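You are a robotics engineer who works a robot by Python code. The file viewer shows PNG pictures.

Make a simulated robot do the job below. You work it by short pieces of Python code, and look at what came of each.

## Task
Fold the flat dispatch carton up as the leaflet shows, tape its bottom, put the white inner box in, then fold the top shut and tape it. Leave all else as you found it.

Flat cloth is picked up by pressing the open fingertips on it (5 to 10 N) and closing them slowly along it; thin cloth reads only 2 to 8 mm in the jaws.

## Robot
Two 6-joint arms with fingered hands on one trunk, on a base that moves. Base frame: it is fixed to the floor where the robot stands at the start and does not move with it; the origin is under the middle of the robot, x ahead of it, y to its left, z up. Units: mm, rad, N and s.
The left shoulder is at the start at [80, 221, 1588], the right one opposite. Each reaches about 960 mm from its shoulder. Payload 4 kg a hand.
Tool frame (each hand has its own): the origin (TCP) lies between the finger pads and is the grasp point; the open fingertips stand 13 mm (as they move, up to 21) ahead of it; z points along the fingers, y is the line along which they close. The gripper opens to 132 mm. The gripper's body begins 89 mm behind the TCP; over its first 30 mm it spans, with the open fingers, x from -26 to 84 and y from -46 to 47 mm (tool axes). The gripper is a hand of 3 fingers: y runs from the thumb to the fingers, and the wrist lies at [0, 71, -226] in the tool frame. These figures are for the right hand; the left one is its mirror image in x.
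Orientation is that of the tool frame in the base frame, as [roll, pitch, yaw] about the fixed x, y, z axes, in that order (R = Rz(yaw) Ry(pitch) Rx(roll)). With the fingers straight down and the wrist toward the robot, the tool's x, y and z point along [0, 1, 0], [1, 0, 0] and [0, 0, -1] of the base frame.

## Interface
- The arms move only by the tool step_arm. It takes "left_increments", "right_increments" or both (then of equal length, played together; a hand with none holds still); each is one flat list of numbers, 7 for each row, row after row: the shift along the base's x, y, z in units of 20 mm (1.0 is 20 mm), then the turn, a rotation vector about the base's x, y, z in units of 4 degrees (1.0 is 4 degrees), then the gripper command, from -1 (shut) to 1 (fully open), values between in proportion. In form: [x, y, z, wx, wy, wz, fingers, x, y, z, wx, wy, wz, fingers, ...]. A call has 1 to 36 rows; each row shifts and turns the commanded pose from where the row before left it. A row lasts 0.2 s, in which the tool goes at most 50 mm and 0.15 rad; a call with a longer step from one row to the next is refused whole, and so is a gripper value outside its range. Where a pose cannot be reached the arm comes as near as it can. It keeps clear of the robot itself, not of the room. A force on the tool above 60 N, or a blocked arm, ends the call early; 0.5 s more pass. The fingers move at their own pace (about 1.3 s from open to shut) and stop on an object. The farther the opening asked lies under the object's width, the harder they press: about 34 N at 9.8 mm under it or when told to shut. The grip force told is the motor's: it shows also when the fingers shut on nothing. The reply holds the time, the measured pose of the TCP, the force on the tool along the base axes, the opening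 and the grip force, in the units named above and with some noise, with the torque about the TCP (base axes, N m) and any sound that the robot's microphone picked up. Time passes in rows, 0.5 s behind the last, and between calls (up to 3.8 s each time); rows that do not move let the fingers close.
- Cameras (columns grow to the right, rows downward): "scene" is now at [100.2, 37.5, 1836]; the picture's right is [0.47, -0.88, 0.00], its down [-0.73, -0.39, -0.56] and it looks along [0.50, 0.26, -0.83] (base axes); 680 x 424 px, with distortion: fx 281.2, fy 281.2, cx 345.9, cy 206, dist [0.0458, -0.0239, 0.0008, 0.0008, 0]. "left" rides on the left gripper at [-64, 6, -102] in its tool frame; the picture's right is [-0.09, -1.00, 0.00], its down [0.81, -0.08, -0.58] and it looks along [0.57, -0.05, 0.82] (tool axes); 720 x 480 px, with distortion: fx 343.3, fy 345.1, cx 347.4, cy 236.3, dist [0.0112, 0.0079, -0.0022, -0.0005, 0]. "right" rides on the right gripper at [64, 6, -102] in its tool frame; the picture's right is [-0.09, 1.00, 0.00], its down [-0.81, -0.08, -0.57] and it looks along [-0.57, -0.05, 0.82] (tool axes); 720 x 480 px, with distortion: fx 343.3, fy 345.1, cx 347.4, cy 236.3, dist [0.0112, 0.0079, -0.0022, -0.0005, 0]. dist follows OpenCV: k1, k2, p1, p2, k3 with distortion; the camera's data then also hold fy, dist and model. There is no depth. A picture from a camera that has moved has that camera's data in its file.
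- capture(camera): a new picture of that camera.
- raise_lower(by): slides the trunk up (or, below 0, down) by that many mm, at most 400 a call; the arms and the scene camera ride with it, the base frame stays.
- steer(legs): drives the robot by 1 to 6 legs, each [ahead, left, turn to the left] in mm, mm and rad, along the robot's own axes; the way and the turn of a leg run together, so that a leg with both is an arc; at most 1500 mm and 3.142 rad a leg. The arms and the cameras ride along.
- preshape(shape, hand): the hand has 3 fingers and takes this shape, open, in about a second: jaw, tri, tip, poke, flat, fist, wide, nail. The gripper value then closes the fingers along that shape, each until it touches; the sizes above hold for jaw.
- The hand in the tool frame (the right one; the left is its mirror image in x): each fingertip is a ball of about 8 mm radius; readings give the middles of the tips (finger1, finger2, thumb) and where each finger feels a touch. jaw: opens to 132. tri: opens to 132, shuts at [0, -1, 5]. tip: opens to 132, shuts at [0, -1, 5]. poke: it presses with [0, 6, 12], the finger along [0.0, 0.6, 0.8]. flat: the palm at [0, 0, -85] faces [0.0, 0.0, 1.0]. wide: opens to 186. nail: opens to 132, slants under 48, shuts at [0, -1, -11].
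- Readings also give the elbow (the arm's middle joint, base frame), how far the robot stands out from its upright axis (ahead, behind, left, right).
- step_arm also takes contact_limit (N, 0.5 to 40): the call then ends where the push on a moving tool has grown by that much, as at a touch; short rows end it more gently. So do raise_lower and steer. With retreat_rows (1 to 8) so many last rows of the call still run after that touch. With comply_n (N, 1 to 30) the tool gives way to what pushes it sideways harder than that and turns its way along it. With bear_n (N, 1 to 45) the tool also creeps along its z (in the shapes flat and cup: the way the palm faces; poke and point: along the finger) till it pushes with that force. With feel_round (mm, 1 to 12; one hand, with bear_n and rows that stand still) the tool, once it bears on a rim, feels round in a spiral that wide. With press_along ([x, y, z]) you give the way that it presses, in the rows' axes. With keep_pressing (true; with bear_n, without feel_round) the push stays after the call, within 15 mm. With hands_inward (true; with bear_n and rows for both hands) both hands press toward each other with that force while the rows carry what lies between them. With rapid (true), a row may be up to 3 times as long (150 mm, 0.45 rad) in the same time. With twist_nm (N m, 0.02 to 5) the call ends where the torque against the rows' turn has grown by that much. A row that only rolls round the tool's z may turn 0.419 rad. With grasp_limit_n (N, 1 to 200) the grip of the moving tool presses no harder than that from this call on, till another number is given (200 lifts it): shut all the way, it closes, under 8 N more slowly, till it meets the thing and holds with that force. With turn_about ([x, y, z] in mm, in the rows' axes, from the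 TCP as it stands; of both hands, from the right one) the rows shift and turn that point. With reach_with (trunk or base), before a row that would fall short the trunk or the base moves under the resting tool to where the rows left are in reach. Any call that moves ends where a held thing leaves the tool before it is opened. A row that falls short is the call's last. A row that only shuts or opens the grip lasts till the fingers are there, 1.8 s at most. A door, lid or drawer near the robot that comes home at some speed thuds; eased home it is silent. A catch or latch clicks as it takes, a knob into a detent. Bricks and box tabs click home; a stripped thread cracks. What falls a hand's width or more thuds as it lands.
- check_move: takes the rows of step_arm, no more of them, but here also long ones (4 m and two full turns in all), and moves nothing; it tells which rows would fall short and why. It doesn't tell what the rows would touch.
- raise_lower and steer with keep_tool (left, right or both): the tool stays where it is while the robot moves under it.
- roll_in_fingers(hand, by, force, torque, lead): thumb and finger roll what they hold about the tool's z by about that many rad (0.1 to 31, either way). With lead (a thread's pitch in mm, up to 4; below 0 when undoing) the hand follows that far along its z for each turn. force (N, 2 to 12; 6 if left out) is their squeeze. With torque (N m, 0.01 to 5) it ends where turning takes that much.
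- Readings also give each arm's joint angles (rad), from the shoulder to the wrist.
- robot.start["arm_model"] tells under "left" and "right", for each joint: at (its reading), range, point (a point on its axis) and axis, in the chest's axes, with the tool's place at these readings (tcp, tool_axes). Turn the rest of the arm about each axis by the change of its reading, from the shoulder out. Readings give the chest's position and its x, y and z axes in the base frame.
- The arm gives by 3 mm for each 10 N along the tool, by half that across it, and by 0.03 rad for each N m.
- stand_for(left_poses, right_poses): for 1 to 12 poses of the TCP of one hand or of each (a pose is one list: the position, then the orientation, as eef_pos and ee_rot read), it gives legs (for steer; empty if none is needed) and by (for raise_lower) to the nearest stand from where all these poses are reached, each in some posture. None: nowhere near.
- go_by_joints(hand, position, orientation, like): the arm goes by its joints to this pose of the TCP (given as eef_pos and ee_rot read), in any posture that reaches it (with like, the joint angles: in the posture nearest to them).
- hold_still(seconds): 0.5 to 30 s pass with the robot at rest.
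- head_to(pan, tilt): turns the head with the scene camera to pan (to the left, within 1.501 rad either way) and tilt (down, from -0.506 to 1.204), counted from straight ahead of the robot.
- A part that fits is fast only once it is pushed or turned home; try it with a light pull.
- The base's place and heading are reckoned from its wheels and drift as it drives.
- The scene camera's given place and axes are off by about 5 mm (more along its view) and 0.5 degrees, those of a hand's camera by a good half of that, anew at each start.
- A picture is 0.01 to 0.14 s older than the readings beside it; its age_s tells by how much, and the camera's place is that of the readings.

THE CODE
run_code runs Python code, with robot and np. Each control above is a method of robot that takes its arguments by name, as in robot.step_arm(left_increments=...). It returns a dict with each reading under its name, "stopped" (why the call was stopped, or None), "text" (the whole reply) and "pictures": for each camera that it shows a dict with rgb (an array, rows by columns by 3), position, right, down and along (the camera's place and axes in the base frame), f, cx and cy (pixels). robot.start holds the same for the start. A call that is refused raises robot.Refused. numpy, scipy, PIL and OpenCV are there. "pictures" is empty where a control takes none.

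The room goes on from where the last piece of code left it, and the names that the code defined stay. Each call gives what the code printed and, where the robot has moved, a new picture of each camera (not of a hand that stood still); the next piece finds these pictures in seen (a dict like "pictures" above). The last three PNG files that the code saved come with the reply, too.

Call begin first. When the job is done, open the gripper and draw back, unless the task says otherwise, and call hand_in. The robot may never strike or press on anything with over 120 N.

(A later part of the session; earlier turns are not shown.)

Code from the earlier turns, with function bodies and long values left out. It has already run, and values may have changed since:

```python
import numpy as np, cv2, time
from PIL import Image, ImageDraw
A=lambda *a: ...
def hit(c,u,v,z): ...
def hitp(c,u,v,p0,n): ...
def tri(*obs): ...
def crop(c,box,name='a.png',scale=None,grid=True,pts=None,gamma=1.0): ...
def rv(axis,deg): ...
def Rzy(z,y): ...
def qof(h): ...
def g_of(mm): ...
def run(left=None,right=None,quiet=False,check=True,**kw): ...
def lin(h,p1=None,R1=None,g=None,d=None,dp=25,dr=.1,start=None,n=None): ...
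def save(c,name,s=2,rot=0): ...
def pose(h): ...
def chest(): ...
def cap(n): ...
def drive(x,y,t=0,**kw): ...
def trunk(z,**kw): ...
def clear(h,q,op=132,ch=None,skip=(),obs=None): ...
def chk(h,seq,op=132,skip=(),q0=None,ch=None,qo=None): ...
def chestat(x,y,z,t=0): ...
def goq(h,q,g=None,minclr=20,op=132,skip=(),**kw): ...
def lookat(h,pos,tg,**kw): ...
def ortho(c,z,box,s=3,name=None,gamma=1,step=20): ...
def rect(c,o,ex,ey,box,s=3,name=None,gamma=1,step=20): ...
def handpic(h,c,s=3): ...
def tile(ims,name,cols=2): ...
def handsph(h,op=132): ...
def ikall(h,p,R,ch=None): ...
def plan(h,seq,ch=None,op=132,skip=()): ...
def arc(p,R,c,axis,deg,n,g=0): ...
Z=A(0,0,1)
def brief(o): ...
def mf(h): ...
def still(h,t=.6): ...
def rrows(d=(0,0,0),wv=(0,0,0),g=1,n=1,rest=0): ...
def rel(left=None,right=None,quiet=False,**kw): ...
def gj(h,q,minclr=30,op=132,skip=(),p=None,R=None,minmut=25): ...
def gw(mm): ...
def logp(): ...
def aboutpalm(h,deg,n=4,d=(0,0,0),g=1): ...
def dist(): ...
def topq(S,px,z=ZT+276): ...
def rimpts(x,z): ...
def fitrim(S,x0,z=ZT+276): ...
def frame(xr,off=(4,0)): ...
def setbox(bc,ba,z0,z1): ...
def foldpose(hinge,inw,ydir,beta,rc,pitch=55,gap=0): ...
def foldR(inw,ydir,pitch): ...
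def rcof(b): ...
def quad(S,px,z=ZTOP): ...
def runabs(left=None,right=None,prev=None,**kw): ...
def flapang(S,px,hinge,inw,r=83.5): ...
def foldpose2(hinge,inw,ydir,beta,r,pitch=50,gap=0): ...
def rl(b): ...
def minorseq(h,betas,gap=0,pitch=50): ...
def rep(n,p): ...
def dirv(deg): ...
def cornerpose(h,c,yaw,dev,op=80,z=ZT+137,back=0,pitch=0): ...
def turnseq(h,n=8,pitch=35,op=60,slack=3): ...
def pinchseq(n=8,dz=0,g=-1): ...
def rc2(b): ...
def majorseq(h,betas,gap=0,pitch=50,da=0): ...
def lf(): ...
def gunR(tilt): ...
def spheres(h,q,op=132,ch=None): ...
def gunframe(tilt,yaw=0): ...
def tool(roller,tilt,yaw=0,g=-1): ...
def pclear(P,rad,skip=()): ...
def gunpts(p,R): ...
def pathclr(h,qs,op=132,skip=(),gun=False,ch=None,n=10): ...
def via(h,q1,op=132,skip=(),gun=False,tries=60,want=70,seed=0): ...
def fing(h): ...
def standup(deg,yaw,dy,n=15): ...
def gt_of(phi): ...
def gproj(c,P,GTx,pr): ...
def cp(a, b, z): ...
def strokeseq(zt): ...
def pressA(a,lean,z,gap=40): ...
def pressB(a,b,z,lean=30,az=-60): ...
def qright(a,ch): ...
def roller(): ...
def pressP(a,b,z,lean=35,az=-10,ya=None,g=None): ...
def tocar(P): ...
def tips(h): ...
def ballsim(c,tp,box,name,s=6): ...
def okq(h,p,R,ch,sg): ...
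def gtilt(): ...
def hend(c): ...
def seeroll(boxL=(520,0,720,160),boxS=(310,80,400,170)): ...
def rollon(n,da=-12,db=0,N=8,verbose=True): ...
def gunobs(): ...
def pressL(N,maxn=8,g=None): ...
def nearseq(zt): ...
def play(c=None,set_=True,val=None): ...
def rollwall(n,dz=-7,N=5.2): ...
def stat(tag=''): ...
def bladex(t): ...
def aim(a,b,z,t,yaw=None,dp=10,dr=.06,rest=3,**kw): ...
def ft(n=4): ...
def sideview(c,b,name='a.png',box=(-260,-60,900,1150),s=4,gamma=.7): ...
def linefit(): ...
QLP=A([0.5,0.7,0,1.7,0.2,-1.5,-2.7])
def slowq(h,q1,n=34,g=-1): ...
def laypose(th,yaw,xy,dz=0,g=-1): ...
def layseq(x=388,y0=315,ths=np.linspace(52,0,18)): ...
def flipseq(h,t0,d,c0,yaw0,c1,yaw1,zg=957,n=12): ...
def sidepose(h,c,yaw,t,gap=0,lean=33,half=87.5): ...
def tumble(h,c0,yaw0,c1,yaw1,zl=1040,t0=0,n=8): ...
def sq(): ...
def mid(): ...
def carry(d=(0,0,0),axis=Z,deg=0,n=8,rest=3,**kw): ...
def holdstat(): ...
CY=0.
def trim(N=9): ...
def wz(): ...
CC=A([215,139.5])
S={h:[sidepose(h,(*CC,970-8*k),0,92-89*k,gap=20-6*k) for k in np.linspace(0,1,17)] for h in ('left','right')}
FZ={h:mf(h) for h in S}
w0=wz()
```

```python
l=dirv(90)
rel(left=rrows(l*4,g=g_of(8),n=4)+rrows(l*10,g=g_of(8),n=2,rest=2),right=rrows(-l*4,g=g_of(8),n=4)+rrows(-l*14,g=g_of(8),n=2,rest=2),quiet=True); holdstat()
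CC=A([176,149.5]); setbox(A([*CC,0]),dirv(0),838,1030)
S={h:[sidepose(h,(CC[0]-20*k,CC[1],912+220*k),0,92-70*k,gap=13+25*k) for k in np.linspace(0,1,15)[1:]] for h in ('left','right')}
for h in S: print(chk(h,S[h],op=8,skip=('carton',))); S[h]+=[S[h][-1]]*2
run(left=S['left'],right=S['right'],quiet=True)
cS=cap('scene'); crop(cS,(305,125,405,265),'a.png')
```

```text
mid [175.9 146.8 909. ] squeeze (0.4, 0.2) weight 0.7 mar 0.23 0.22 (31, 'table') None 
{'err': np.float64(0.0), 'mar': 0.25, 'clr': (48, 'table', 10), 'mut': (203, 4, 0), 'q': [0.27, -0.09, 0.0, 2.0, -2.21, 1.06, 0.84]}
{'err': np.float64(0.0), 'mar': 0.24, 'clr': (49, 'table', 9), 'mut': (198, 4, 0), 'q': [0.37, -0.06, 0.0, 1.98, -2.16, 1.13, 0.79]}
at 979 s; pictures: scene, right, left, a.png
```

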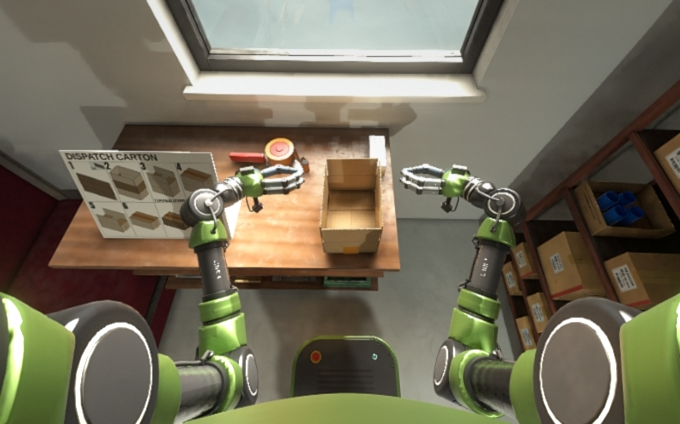

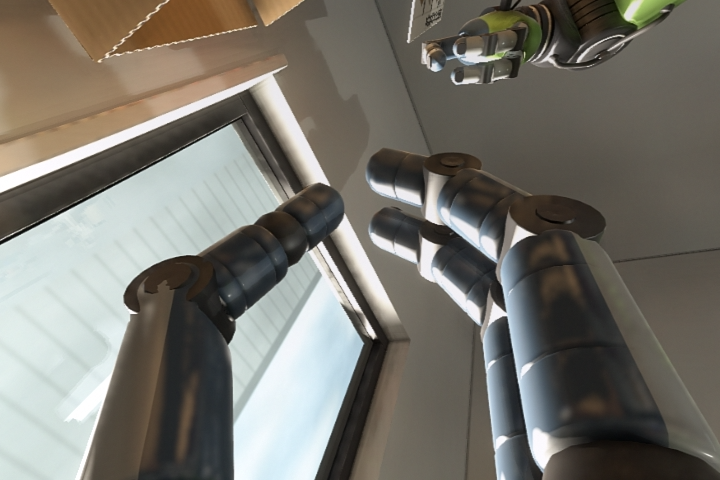

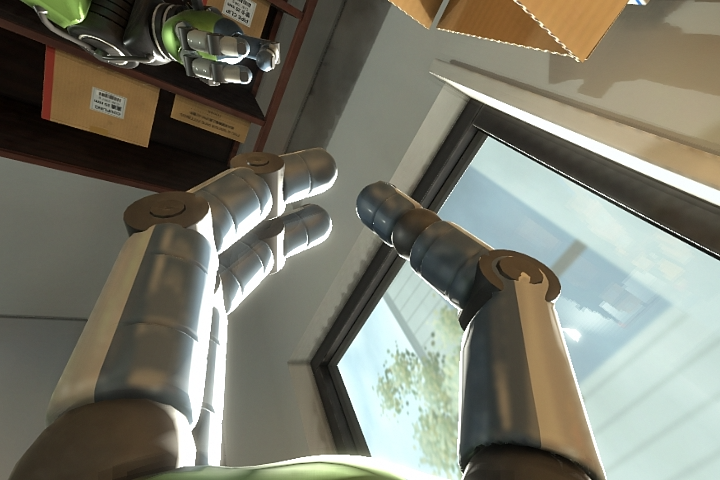

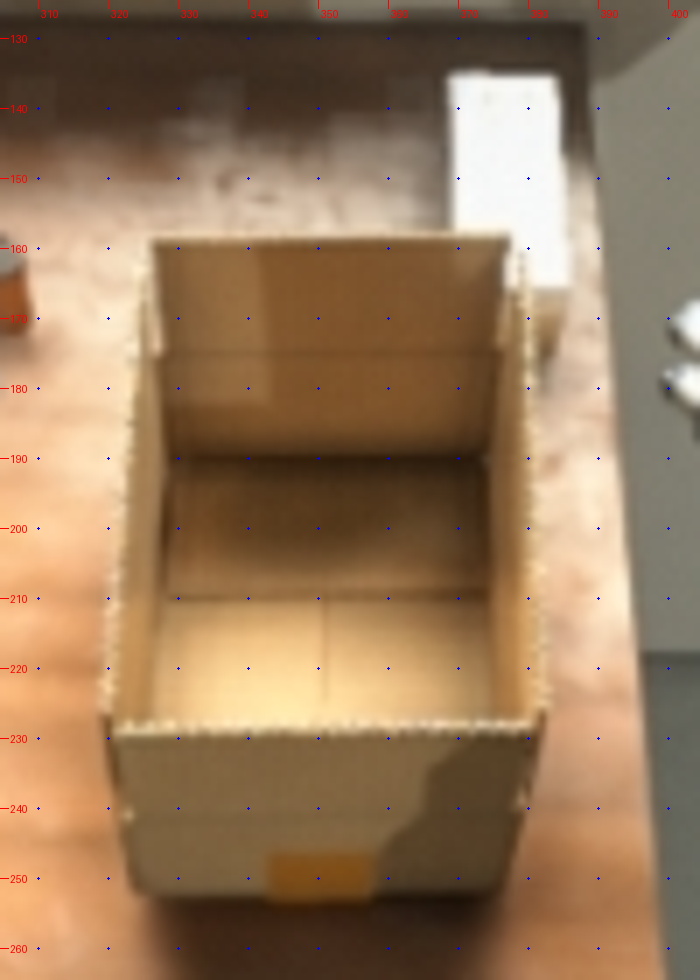

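```python
for sy in (1,-1):
    R=Rzy(-Z,A([0,sy,0.]))
    for b,cz in (((-260,165),1450),((-300,165),1420),((-260,260),1450),((-300,100),1420),((-380,165),1480)):
        ch=chestat(*b,cz)
        o1=plan('right',[(A([450,48,z]),R,0) for z in (1000,940,885)],ch,op=85,skip=('white','table'))
        o2=plan('right',[(A([176,150,z]),R,0) for z in (1100,1000,895)],ch,op=70,skip=('carton','table'))
        print(sy,b,cz,[(d['mar'],d['sing'],d['clr'][:2],d['q0']) for d in o1[:2]],'\n      ',[(d['mar'],d['sing'],d['q0']) for d in o2[:2]])
```

```text
1 (-260, 165) 1450 [] 
       []
1 (-300, 165) 1420 [] 
       []
1 (-260, 260) 1450 [(0.24, 1.4, (66, 'carton'), [-0.13, 0.78, 0.0, 0.94, -0.71, -1.77, -1.57]), (0.24, 1.4, (66, 'carton'), [-0.13, 0.78, 0.0, 0.94, 2.43, 1.77, 1.57])] 
       []
1 (-300, 100) 1420 [] 
       []
1 (-380, 165) 1480 [] 
       []
-1 (-260, 165) 1450 [(0.34, 1.34, (31, 'sill'), [-0.05, 0.77, 0.0, 0.97, 0.7, -1.66, 1.72]), (0.34, 1.33, (31, 'sill'), [-0.05, 0.77, 0.0, 0.97, -2.44, 1.66, -1.42])] 
       [(0.0, 1.53, [-0.36, 0.24, 0.0, 2.18, 0.72, -2.01, 2.39]), (0.0, 1.53, [-0.36, 0.24, 0.0, 2.18, -2.42, 2.01, -0.75])]
-1 (-300, 165) 1420 [] 
       []
-1 (-260, 260) 1450 [(0.25, 1.41, (31, 'sill'), [0.1, 0.77, 0.0, 0.96, 0.71, -1.76, 1.6]), (0.25, 1.41, (31, 'sill'), [0.1, 0.77, 0.0, 0.96, -2.43, 1.76, -1.54])] 
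       []
-1 (-300, 100) 1420 [] 
       [(0.04, 1.51, [-0.47, 0.42, 0.0, 1.99, 0.67, -1.96, 2.45]), (0.04, 1.51, [-0.47, 0.43, 0.0, 1.99, -2.47, 1.96, -0.69])]
-1 (-380, 165) 1480 [] 
       [(0.13, 1.45, [-0.28, 0.44, 0.0, 1.75, 0.71, -1.88, 2.18]), (0.13, 1.45, [-0.28, 0.44, 0.0, 1.75, -2.44, 1.88, -0.96])]
at 979 s; pictures: none, as the robot has not moved
```

```python
RW=Rzy(-Z,A([0,-1.,0]))
trunk(1585)
print(pathclr('left',[qof('left'),QLP])); goq('left',QLP,g=1)
qp=okq('right',A([430,48,985.]),RW,chestat(-265,165,1450),1); print(qp)
print(pathclr('right',[qof('right'),qp]))
goq('right',qp,g=g_of(95))
drive(-265,165); print(pose('right')[0])
cr=cap('right')
```

```text
chest [-372.336  167.798 1583.3  ] None
(183, 'carton')
{'err': np.float64(0.1), 'mar': 0.3, 'clr': (180, 'leaflet', 17), 'mut': (237, 4, 4), 'q': [0.5, 0.7, 0.0, 1.7, 0.2, -1.5, -2.7]}
t 990.1 stopped None
  left [304.3, 622.6, 1356.8] z [0.38, -0.28, -0.88] y [-0.75, -0.65, -0.11] F [0.8, 0.2, 0.2] T [0.01, 0.02, -0.01] open 130.0 ff 0.0 q [0.5, 0.69, 0.0, 1.74, 0.2, -1.51, -2.7]
[-0.054  0.707  0.     1.034 -2.441  1.667 -1.419]
(63, 'carton')
{'err': np.float64(0.0), 'mar': 0.34, 'clr': (62, 'carton', 8), 'mut': (366, 28, 28), 'q': [-0.05, 0.71, 0.0, 1.03, -2.44, 1.67, -1.42]}
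t 995.6 stopped None
  right [321.4, 47.7, 1118.0] z [-0.0, 0.0, -1.0] y [0.0, -1.0, -0.0] F [-0.4, 0.4, -0.6] T [0.02, -0.01, 0.01] open 95.2 ff 0.0 q [-0.04, 0.69, 0.0, 1.07, -2.43, 1.68, -1.41]
base (array([-266.805,  170.595]), 0.0020000000000000018) None
[ 427.423   46.567 1119.3  ]
at 998 s; pictures: scene, right, left
```

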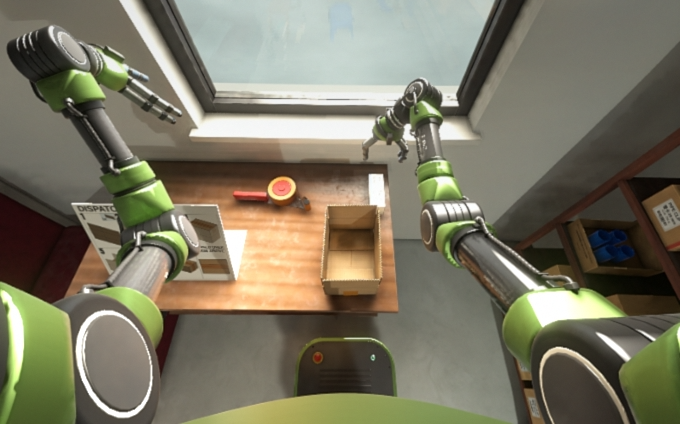

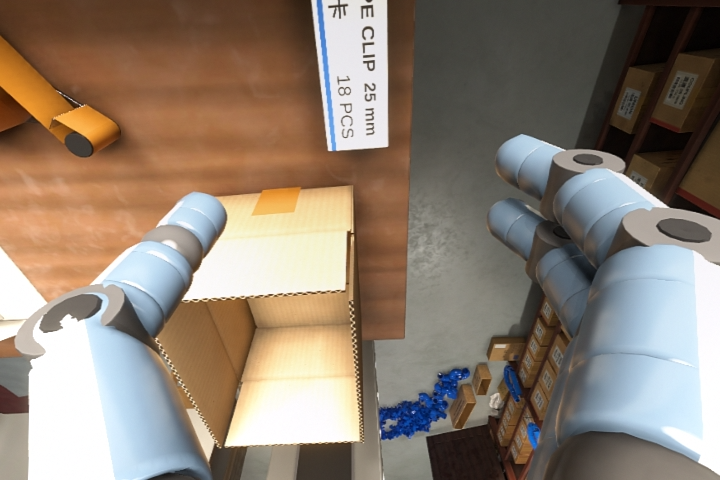

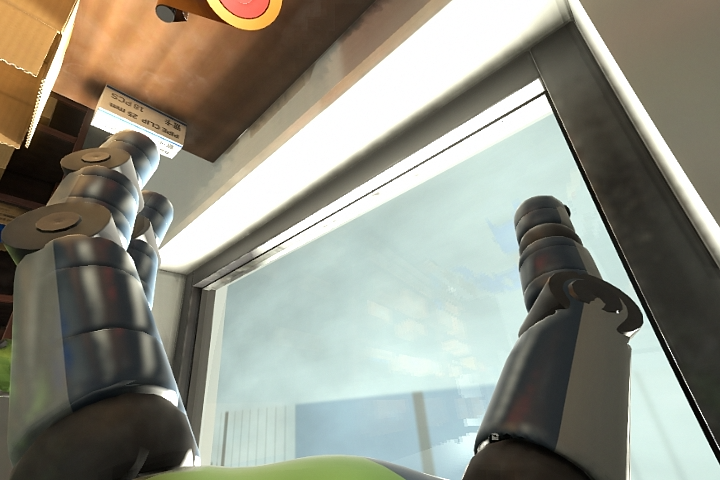

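```python
print('floor clutter',hit(cr,465,372,0),hit(cr,385,415,0))
cl=cap('left')
trunk(1470); cr2=cap('right'); print(pose('right')[0])
save(cr2,'a.png'); ortho(cr,906,(340,560,-20,120),4,'b.png'); crop(cl,(80,70,200,170),'c.png')
```

```text
floor clutter [-1408.306  -484.031     0.   ] [-1862.804     6.396     0.   ]
chest [-260.388  168.629 1471.3  ] None
[ 429.294   47.577 1007.2  ]
at 1000 s; pictures: scene, right, left, a.png, b.png, c.png
```

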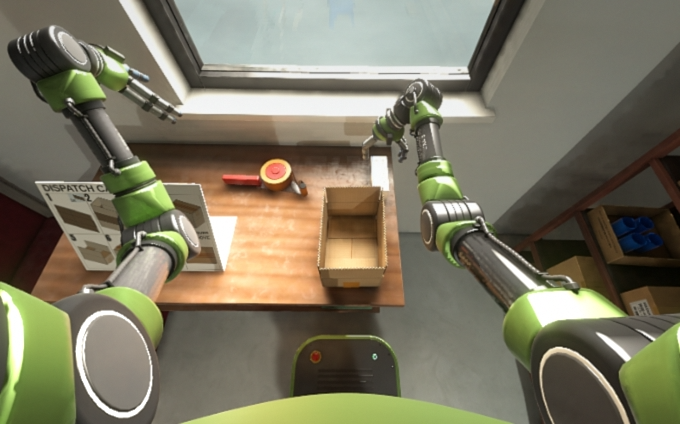

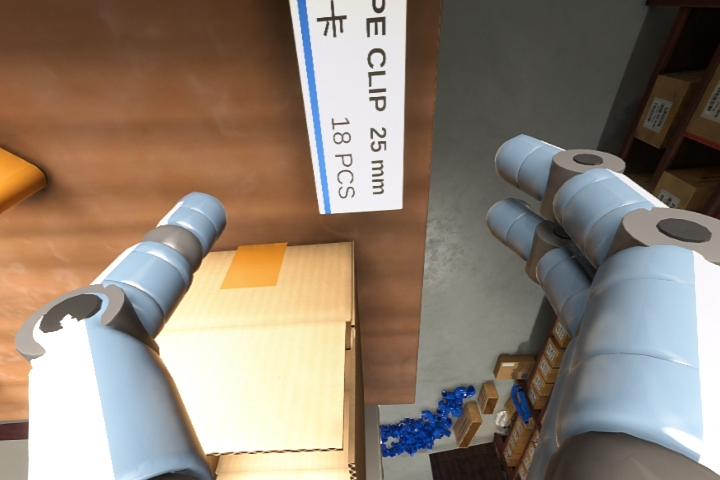

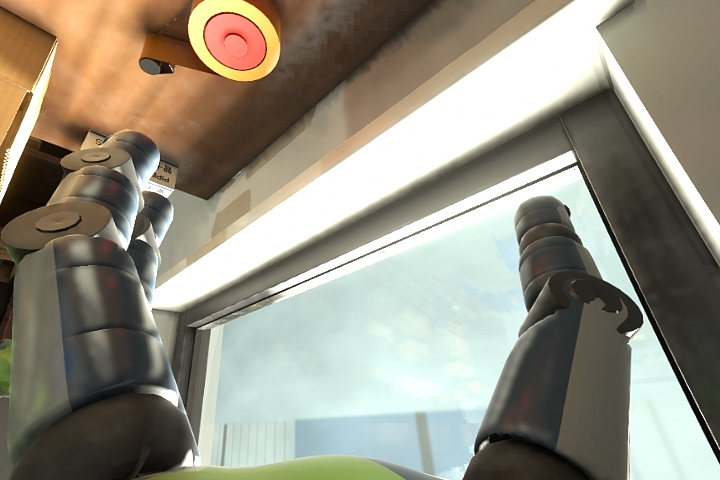

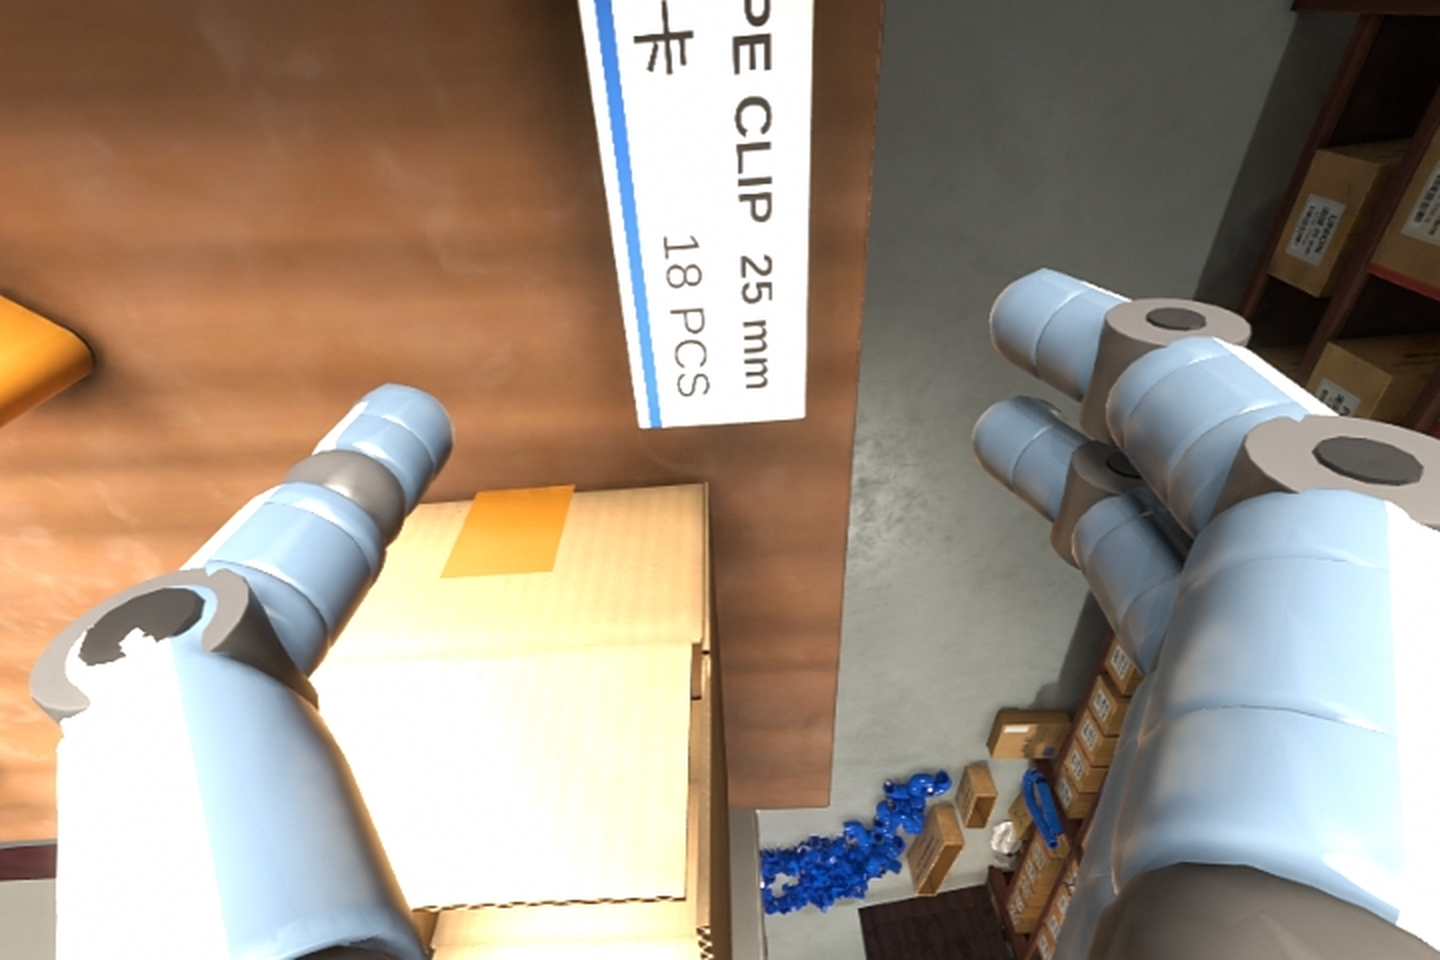

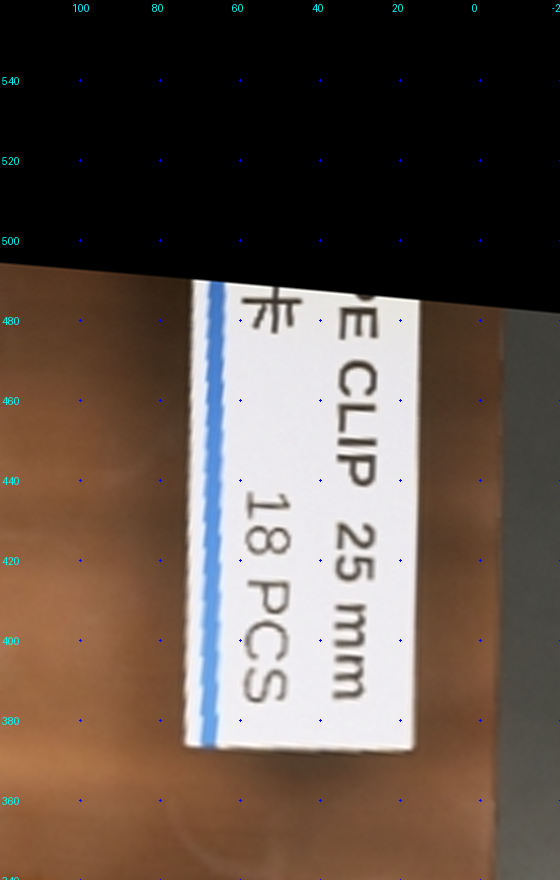

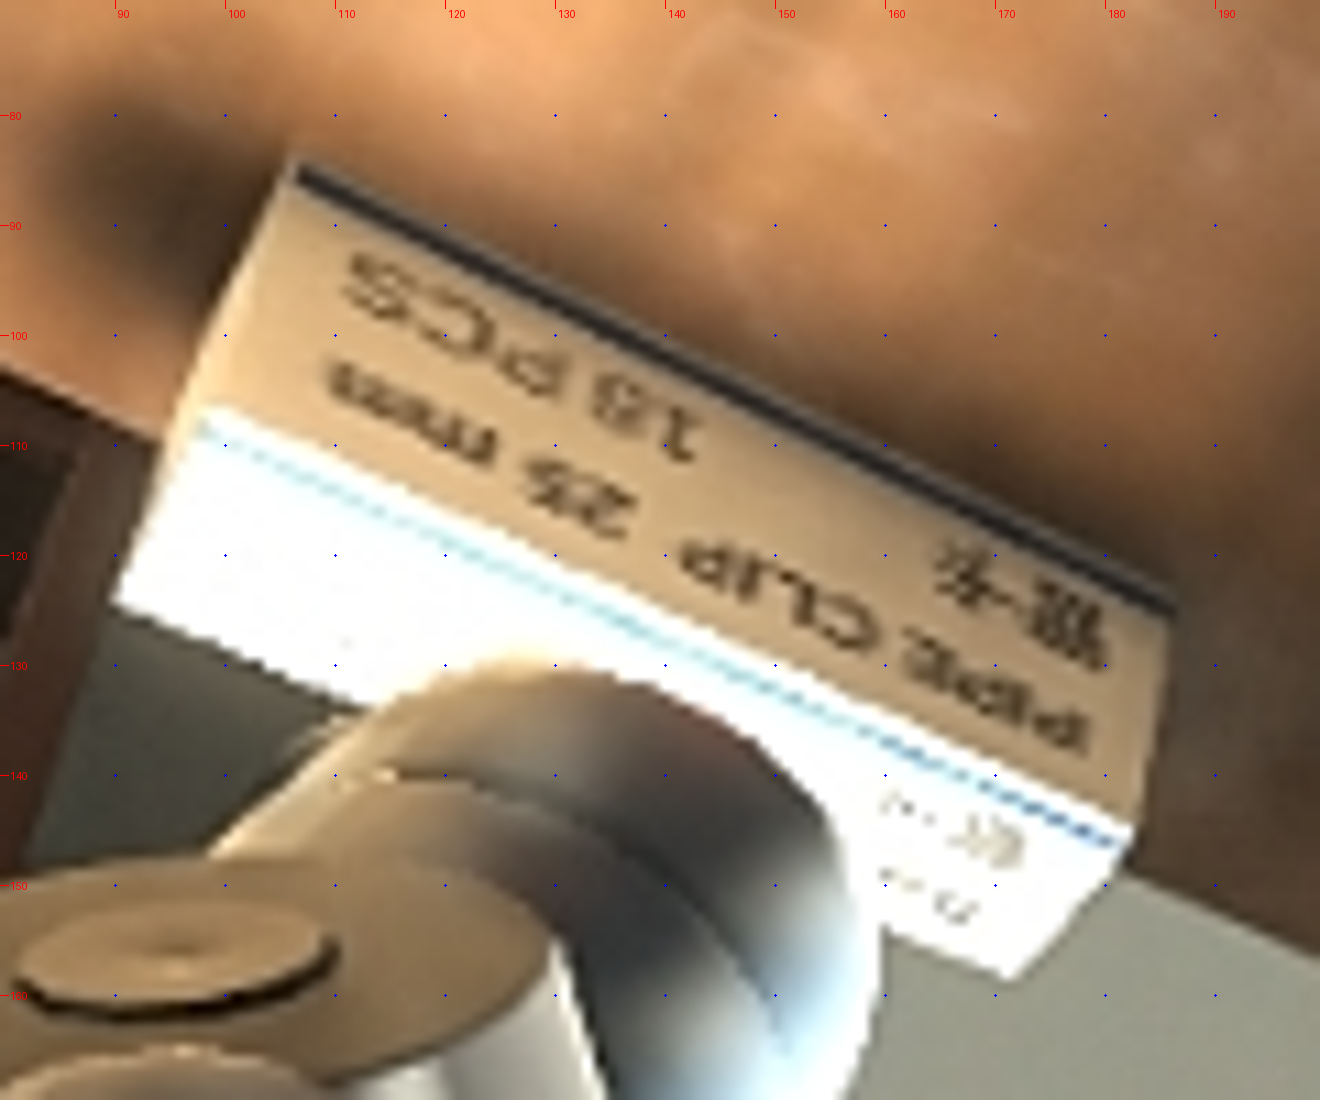

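```python
print(tri((cr,329,151.5),(cr2,320,214)),tri((cr,388,146.5),(cr2,402.5,208.5)))
print('left cam: top near/far',hitp(cl,98,106.5,A([0,73,0]),A([0,1.,0])),hitp(cl,182.5,145,A([0,71.5,0]),A([0,1.,0])),'bottom',hitp(cl,106.5,84,A([0,73,0]),A([0,1.,0])),hitp(cl,186.5,122.5,A([0,71.5,0]),A([0,1.,0])))
print('carton far flap top right corner',tri((cr,346,289),(cr2,342.5,448.5)),'wall bottom corner',hit(cr2,353,242,838),hit(cr,353,186,838))
```

```text
(array([372.632,  72.771, 905.916]), [0.2, 0.2]) (array([373.223,  16.847, 907.931]), [0.0, 0.0])
left cam: top near/far [366.179  73.    889.769] [516.54   71.5   888.968] bottom [367.265  73.    830.194] [516.281  71.5   825.158]
carton far flap top right corner (array([ 310.044,   61.458, 1027.78 ]), [0.2, 0.2]) wall bottom corner [297.437  55.882 838.   ] [300.21   55.074 838.   ]
at 1000 s; pictures: none, as the robot has not moved
```

```python
RW2=rv(Z,-.8)@RW
trunk(1440)
s=lin('right',A([447,44,935.]),RW2,g_of(84)); print(chk('right',s,op=84,skip=('white',)))
run(right=s+[s[-1]]*2)
s=lin('right',A([447,44,884.]),RW2,g_of(84),dp=12); print(chk('right',s,op=84,skip=('white',)))
run(right=s+[s[-1]]*3,contact_limit=4); FZ['right']=mf('right')
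rel(right=rrows(g=g_of(62),n=1,rest=1)+rrows(g=-1,n=1,rest=4),grasp_limit_n=18); fing('right')
```

```text
chest [-262.051  169.035 1439.4  ] None
{'err': np.float64(0.0), 'mar': 0.4, 'clr': (34, 'sill', 16), 'mut': (367, 28, 28), 'q': [-0.04, 0.78, 0.0, 0.78, -2.45, 1.53, -1.53]}
t 1001.7 stopped None
  right [445.3, 43.1, 932.7] z [0.0, 0.0, -1.0] y [-0.02, -1.0, -0.0] F [0.4, 1.4, 0.3] T [0.01, 0.02, -0.02] open 83.1 ff 0.0 q [-0.04, 0.75, 0.0, 0.84, -2.44, 1.55, -1.52]
  + left_mean force [-0.12, -0.27, 0.03]
  + right_mean force [0.23, 0.21, -0.94]
{'err': np.float64(0.1), 'mar': 0.42, 'clr': (32, 'table', 8), 'mut': (367, 28, 28), 'q': [-0.04, 0.86, 0.0, 0.48, -2.43, 1.36, -1.68]}
t 1004.8 stopped None
  right [446.2, 45.5, 884.4] z [0.0, 0.0, -1.0] y [-0.02, -1.0, -0.0] F [0.1, -0.5, -0.6] T [0.01, -0.0, 0.01] open 83.5 ff 0.1 q [-0.04, 0.81, 0.0, 0.6, -2.43, 1.4, -1.64]
  + left_mean force [-0.35, -0.13, 0.32]
  + right_mean force [0.08, 0.15, 0.02]
t 1007.8 stopped None
  right [446.1, 45.5, 884.6] z [0.0, 0.0, -1.0] y [-0.02, -1.0, -0.0] F [-0.6, 0.0, -0.4] T [0.02, -0.02, -0.02] open 52.3 ff 18.1 q [-0.04, 0.8, 0.0, 0.6, -2.43, 1.4, -1.64]
  + left_mean force [0.04, -0.16, -0.05]
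  + right_mean force [0.02, 0.0, -0.14]
  + right_touch [[11.8, 29.3, 5.2], [-10.8, 28.5, 5.6], [0.7, -28.3, 3.9]]
{'finger_force': 18.1, 'fingertips': [[12.1, 34.4, 4.1], [-12.3, 34.1, 5.6], [0.2, -33.9, 3.8]], 'touch': [[11.8, 29.3, 5.2], [-10.8, 28.5, 5.6], [0.7, -28.3, 3.9]]}
at 1008 s; pictures: scene, right, left
```

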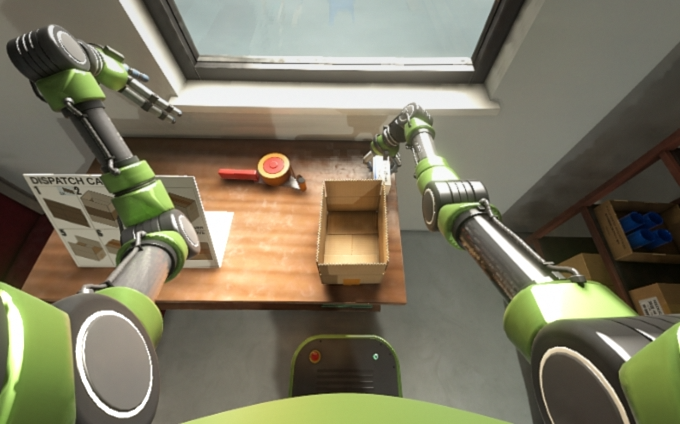

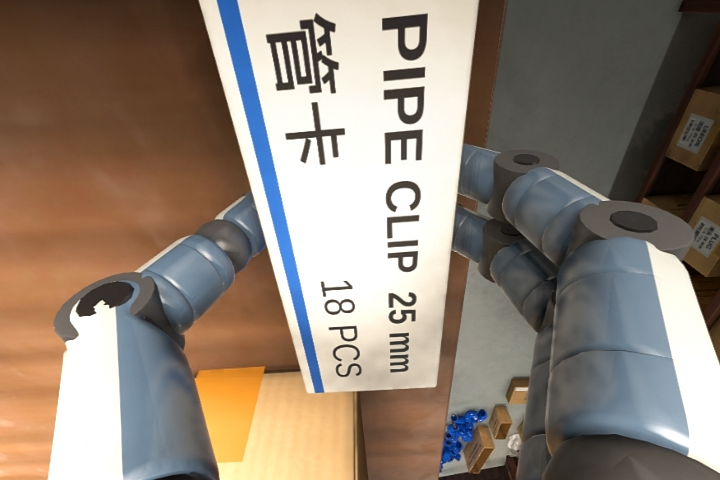

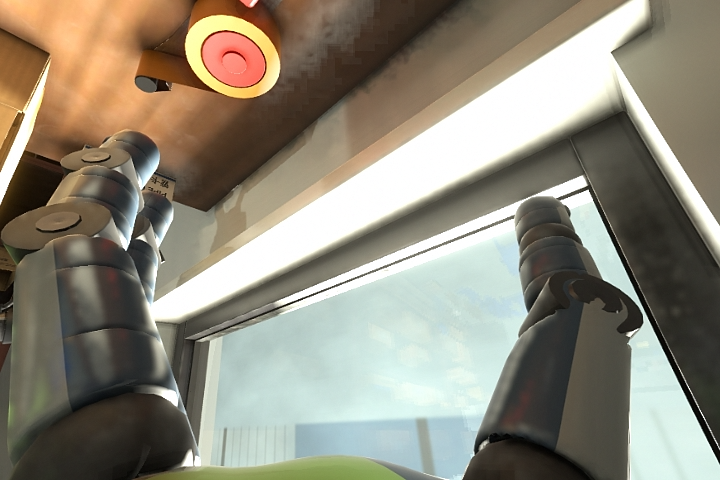

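```python
cb0=cap('right')
rel(right=rrows((0,0,15),g=-1,n=4,rest=5)); print(mf('right')-FZ['right'])
cb1=cap('right'); Image.fromarray(((cb0['rgb'].astype(int)+cb1['rgb'])//2).astype(np.uint8)).save('a.png')
```

```text
t 1009.7 stopped None
  right [446.6, 46.2, 899.7] z [-0.0, -0.01, -1.0] y [-0.01, -1.0, 0.01] F [-0.6, -0.3, -1.1] T [0.0, 0.0, -0.03] open 52.3 ff 18.4 q [-0.04, 0.78, 0.0, 0.69, -2.44, 1.46, -1.59]
  + left_mean force [-0.11, 0.12, 0.02]
  + right_mean force [-0.18, 0.08, -1.16]
  + right_touch [[11.5, 29.3, 4.2], [-11.5, 29.4, 5.8], [-0.1, -27.7, 4.0]]
[-0.268  0.025 -1.18 ]
at 1010 s; pictures: scene, right, a.png
```

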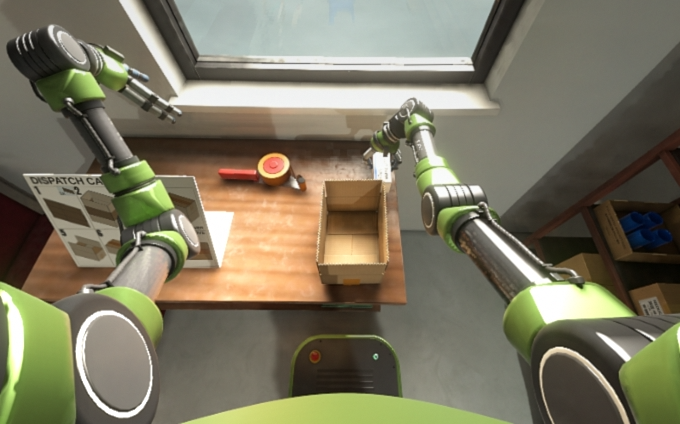

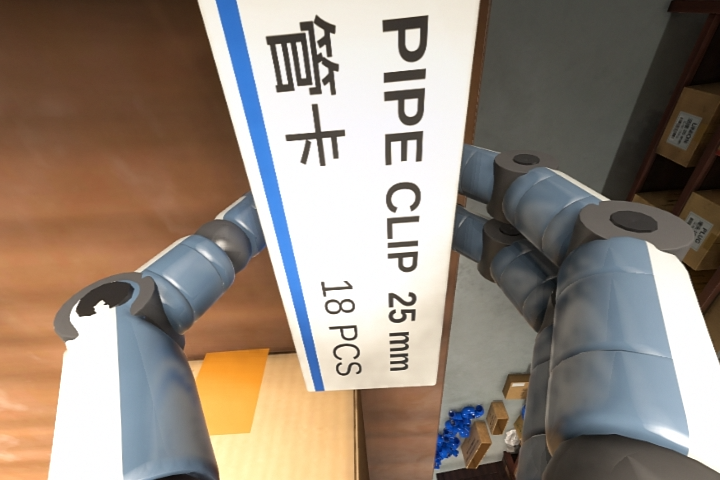

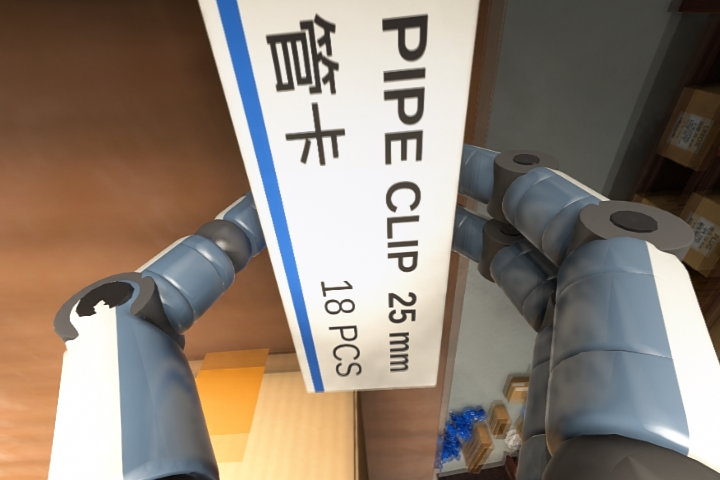

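```python
s=lin('right',A([440,45,965.]),RW2,-1); run(right=s,quiet=True)
trunk(1585); print(pose('right')[0])
drive(-400,160)
s=lin('right',A([178,144,1105.]),RW,-1,dp=15); print(chk('right',s,op=56))
run(right=s+[s[-1]]*2)
cr=cap('right'); cS=cap('scene'); save(cr,'a.png')
```

```text
chest [-259.405  168.689 1585.3  ] None
[ 440.991   44.601 1111.7  ]
base (array([-398.069,  158.612]), 0.0010000000000000009) None
{'err': np.float64(0.2), 'mar': 0.33, 'clr': (61, 'carton', 0), 'mut': (347, 27, 13), 'q': [-0.27, 0.39, 0.0, 1.52, -2.47, 1.66, -1.15]}
t 1019.4 stopped None
  right [172.2, 144.0, 1105.5] z [0.0, 0.01, -1.0] y [-0.0, -1.0, -0.01] F [-0.3, 0.0, -2.0] T [-0.01, -0.02, 0.03] open 52.3 ff 17.8 q [-0.27, 0.37, 0.0, 1.55, -2.46, 1.67, -1.14]
  + left_mean force [-0.09, -0.13, 0.23]
  + right_mean force [-0.1, 0.24, -1.35]
  + right_touch [[12.0, 28.3, 5.5], [-10.9, 29.5, 5.1], [0.3, -28.4, 3.9]]
at 1019 s; pictures: scene, right, left, a.png
```

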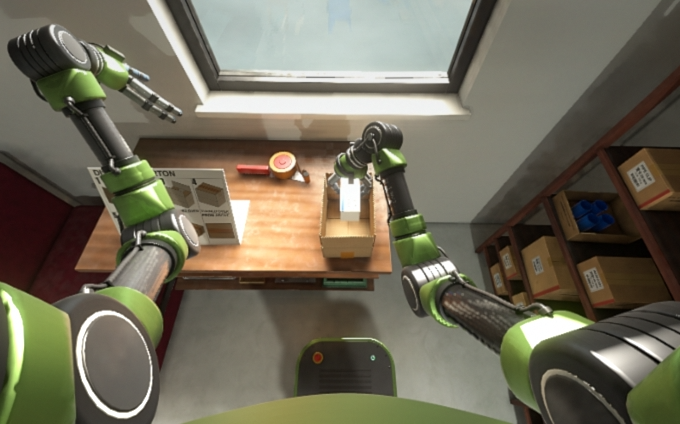

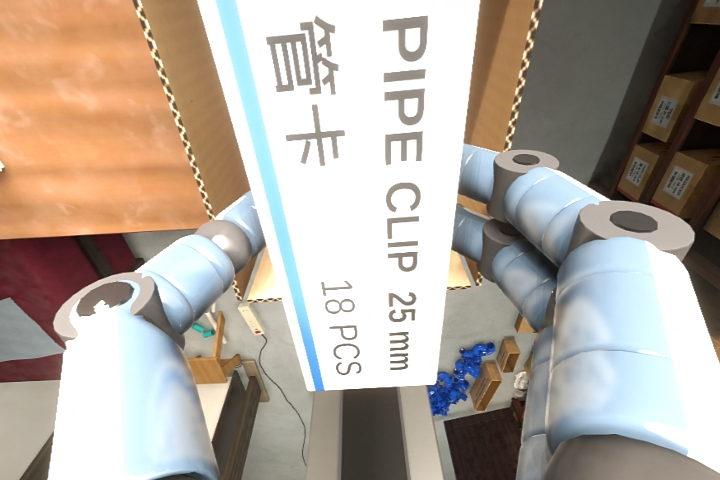

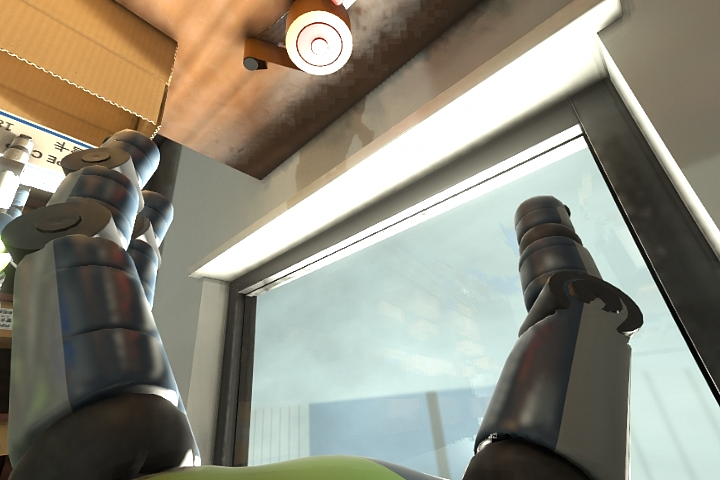

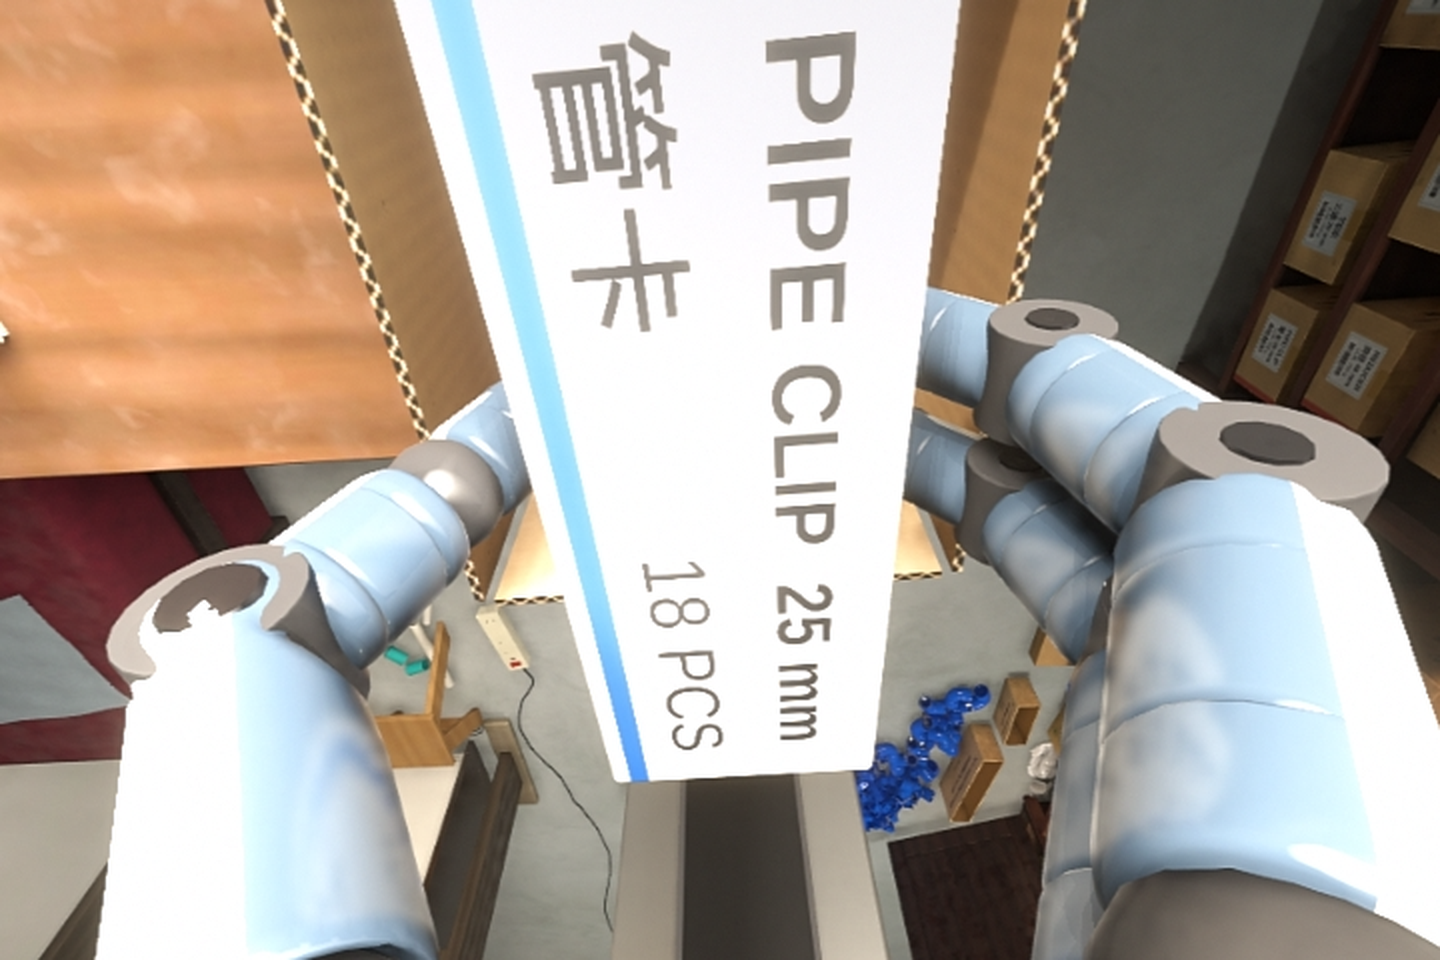

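```python
for uv in ((139,2),(207,210),(240,298),(538,2),(508,148),(480,283),(249,301),(471,287)): print(uv,hit(cr,*uv,1026.5).round(1))
print(pose('right')[0])
```

```text
(139, 2) [ 241.7  229.  1026.5]
(207, 210) [ 138.5  234.3 1026.5]
(240, 298) [  63.6  234.6 1026.5]
(538, 2) [ 225.9   57.6 1026.5]
(508, 148) [ 161.6   58.7 1026.5]
(480, 283) [  63.4   61.1 1026.5]
(249, 301) [  60.   228.8 1026.5]
(471, 287) [  60.1   67.  1026.5]
[ 172.182  144.008 1105.5  ]
at 1019 s; pictures: none, as the robot has not moved
```

```python
p=pose('right')[0]
rel(right=rrows((176-p[0],146-p[1],0),g=-1,n=2,rest=3)); FZ['right']=mf('right')
trunk(chest()[0][2]-110,contact_limit=4); print(pose('right')[0]); 
trunk(chest()[0][2]-85,contact_limit=3); print(pose('right')[0],still('right')-FZ['right'])
```

```text
t 1020.5 stopped None
  right [177.1, 144.9, 1107.8] z [0.0, 0.01, -1.0] y [-0.0, -1.0, -0.01] F [-0.1, -0.6, -1.9] T [-0.0, -0.03, 0.02] open 52.3 ff 17.9 q [-0.27, 0.39, 0.0, 1.54, -2.46, 1.67, -1.15]
  + left_mean force [0.3, 0.26, -0.34]
  + right_mean force [-0.01, -0.11, -1.21]
  + right_touch [[11.6, 28.5, 5.1], [-12.1, 28.9, 5.5], [-0.4, -28.5, 4.3]]
chest [-395.098  159.425 1476.5  ] None
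[176.146 146.052 996.3  ]
chest [-394.817  159.32  1391.3  ] None
[177.153 145.89  912.6  ] [-0.436  0.462 -0.31 ]
at 1035 s; pictures: scene, right, left
```

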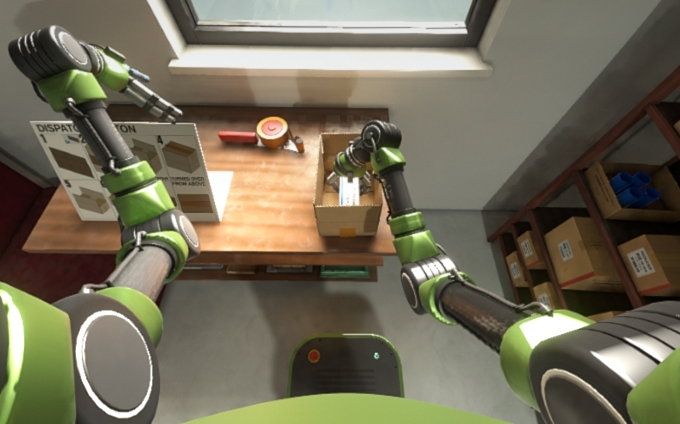

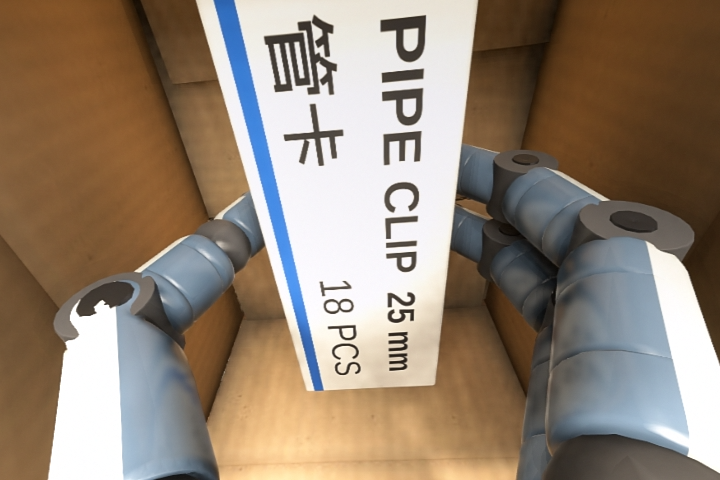

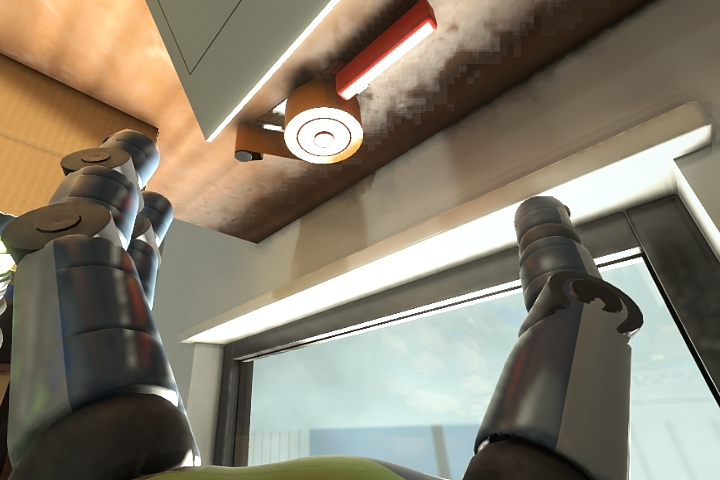

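```python
print(clear('left',qof('left'),132))
for i in range(12):
    rel(right=rrows((0,0,-3),g=-1,n=1,rest=3),quiet=True); f=mf('right')-FZ['right']; print(pose('right')[0].round(1),f.round(1))
    if f[2]>6: break
```

```text
(47, 'leaflet', 4)
[177.8 145.6 908.2] [-0.   0.5 -0.3]
[176.3 146.6 906.2] [ 0.1  0.  -0.2]
[177.9 145.2 902.9] [ 0.   0.4 -0.3]
[176.9 145.8 899.2] [-0.1  0.2 -0.4]
[176.6 146.4 895.7] [-0.1  0.  -0.8]
[177.9 146.4 893. ] [-0.1 -0.2 -0.3]
[176.7 145.9 892.7] [-0.1  0.4  4. ]
[176.9 146.1 892.4] [-0.7 -0.3  8.6]
at 1042 s; pictures: scene, right
```

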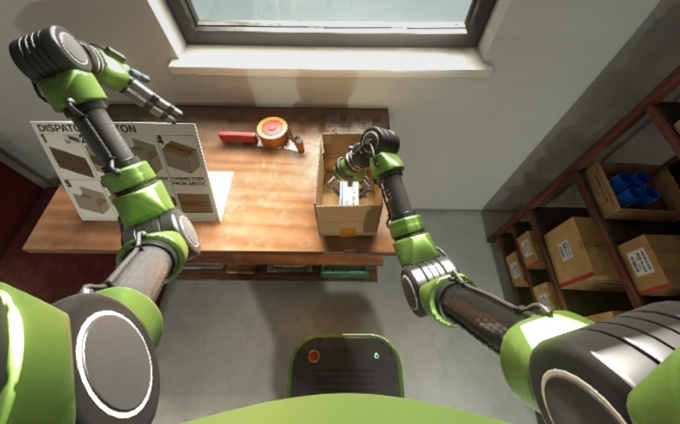

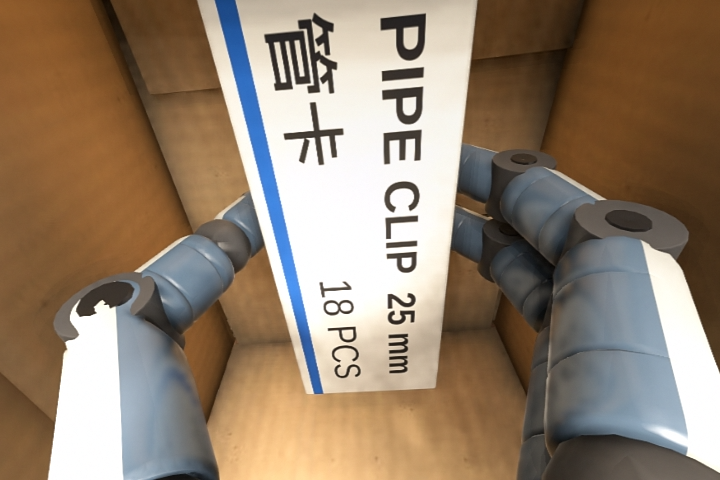

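```python
rel(right=rrows((0,0,3.5),g=-1,n=1,rest=2),quiet=True); print(mf('right')-FZ['right'])
rel(right=rrows(g=g_of(66),n=1,rest=3)); FZ['right']=mf('right')
trunk(1585,contact_limit=4); print(pose('right')[0])
rel(right=rrows((40,0,30),g=1,n=3,rest=2),quiet=True)
cr=cap('right'); save(cr,'a.png')
```

```text
[-1.073 -0.272  3.56 ]
t 1044.2 stopped None
  right [176.4, 146.9, 892.1] z [0.0, 0.0, -1.0] y [-0.0, -1.0, -0.0] F [0.5, 0.4, 0.3] T [0.0, 0.01, -0.01] open 65.6 ff 0.1 q [-0.27, 0.38, 0.0, 1.48, -2.47, 1.62, -1.18]
  + left_mean force [0.02, 0.08, -0.38]
  + right_mean force [-0.07, -0.04, 0.2]
chest [-394.151  160.246 1579.2  ] None
[ 177.761  146.09  1082.6  ]
at 1058 s; pictures: scene, right, left, a.png
```

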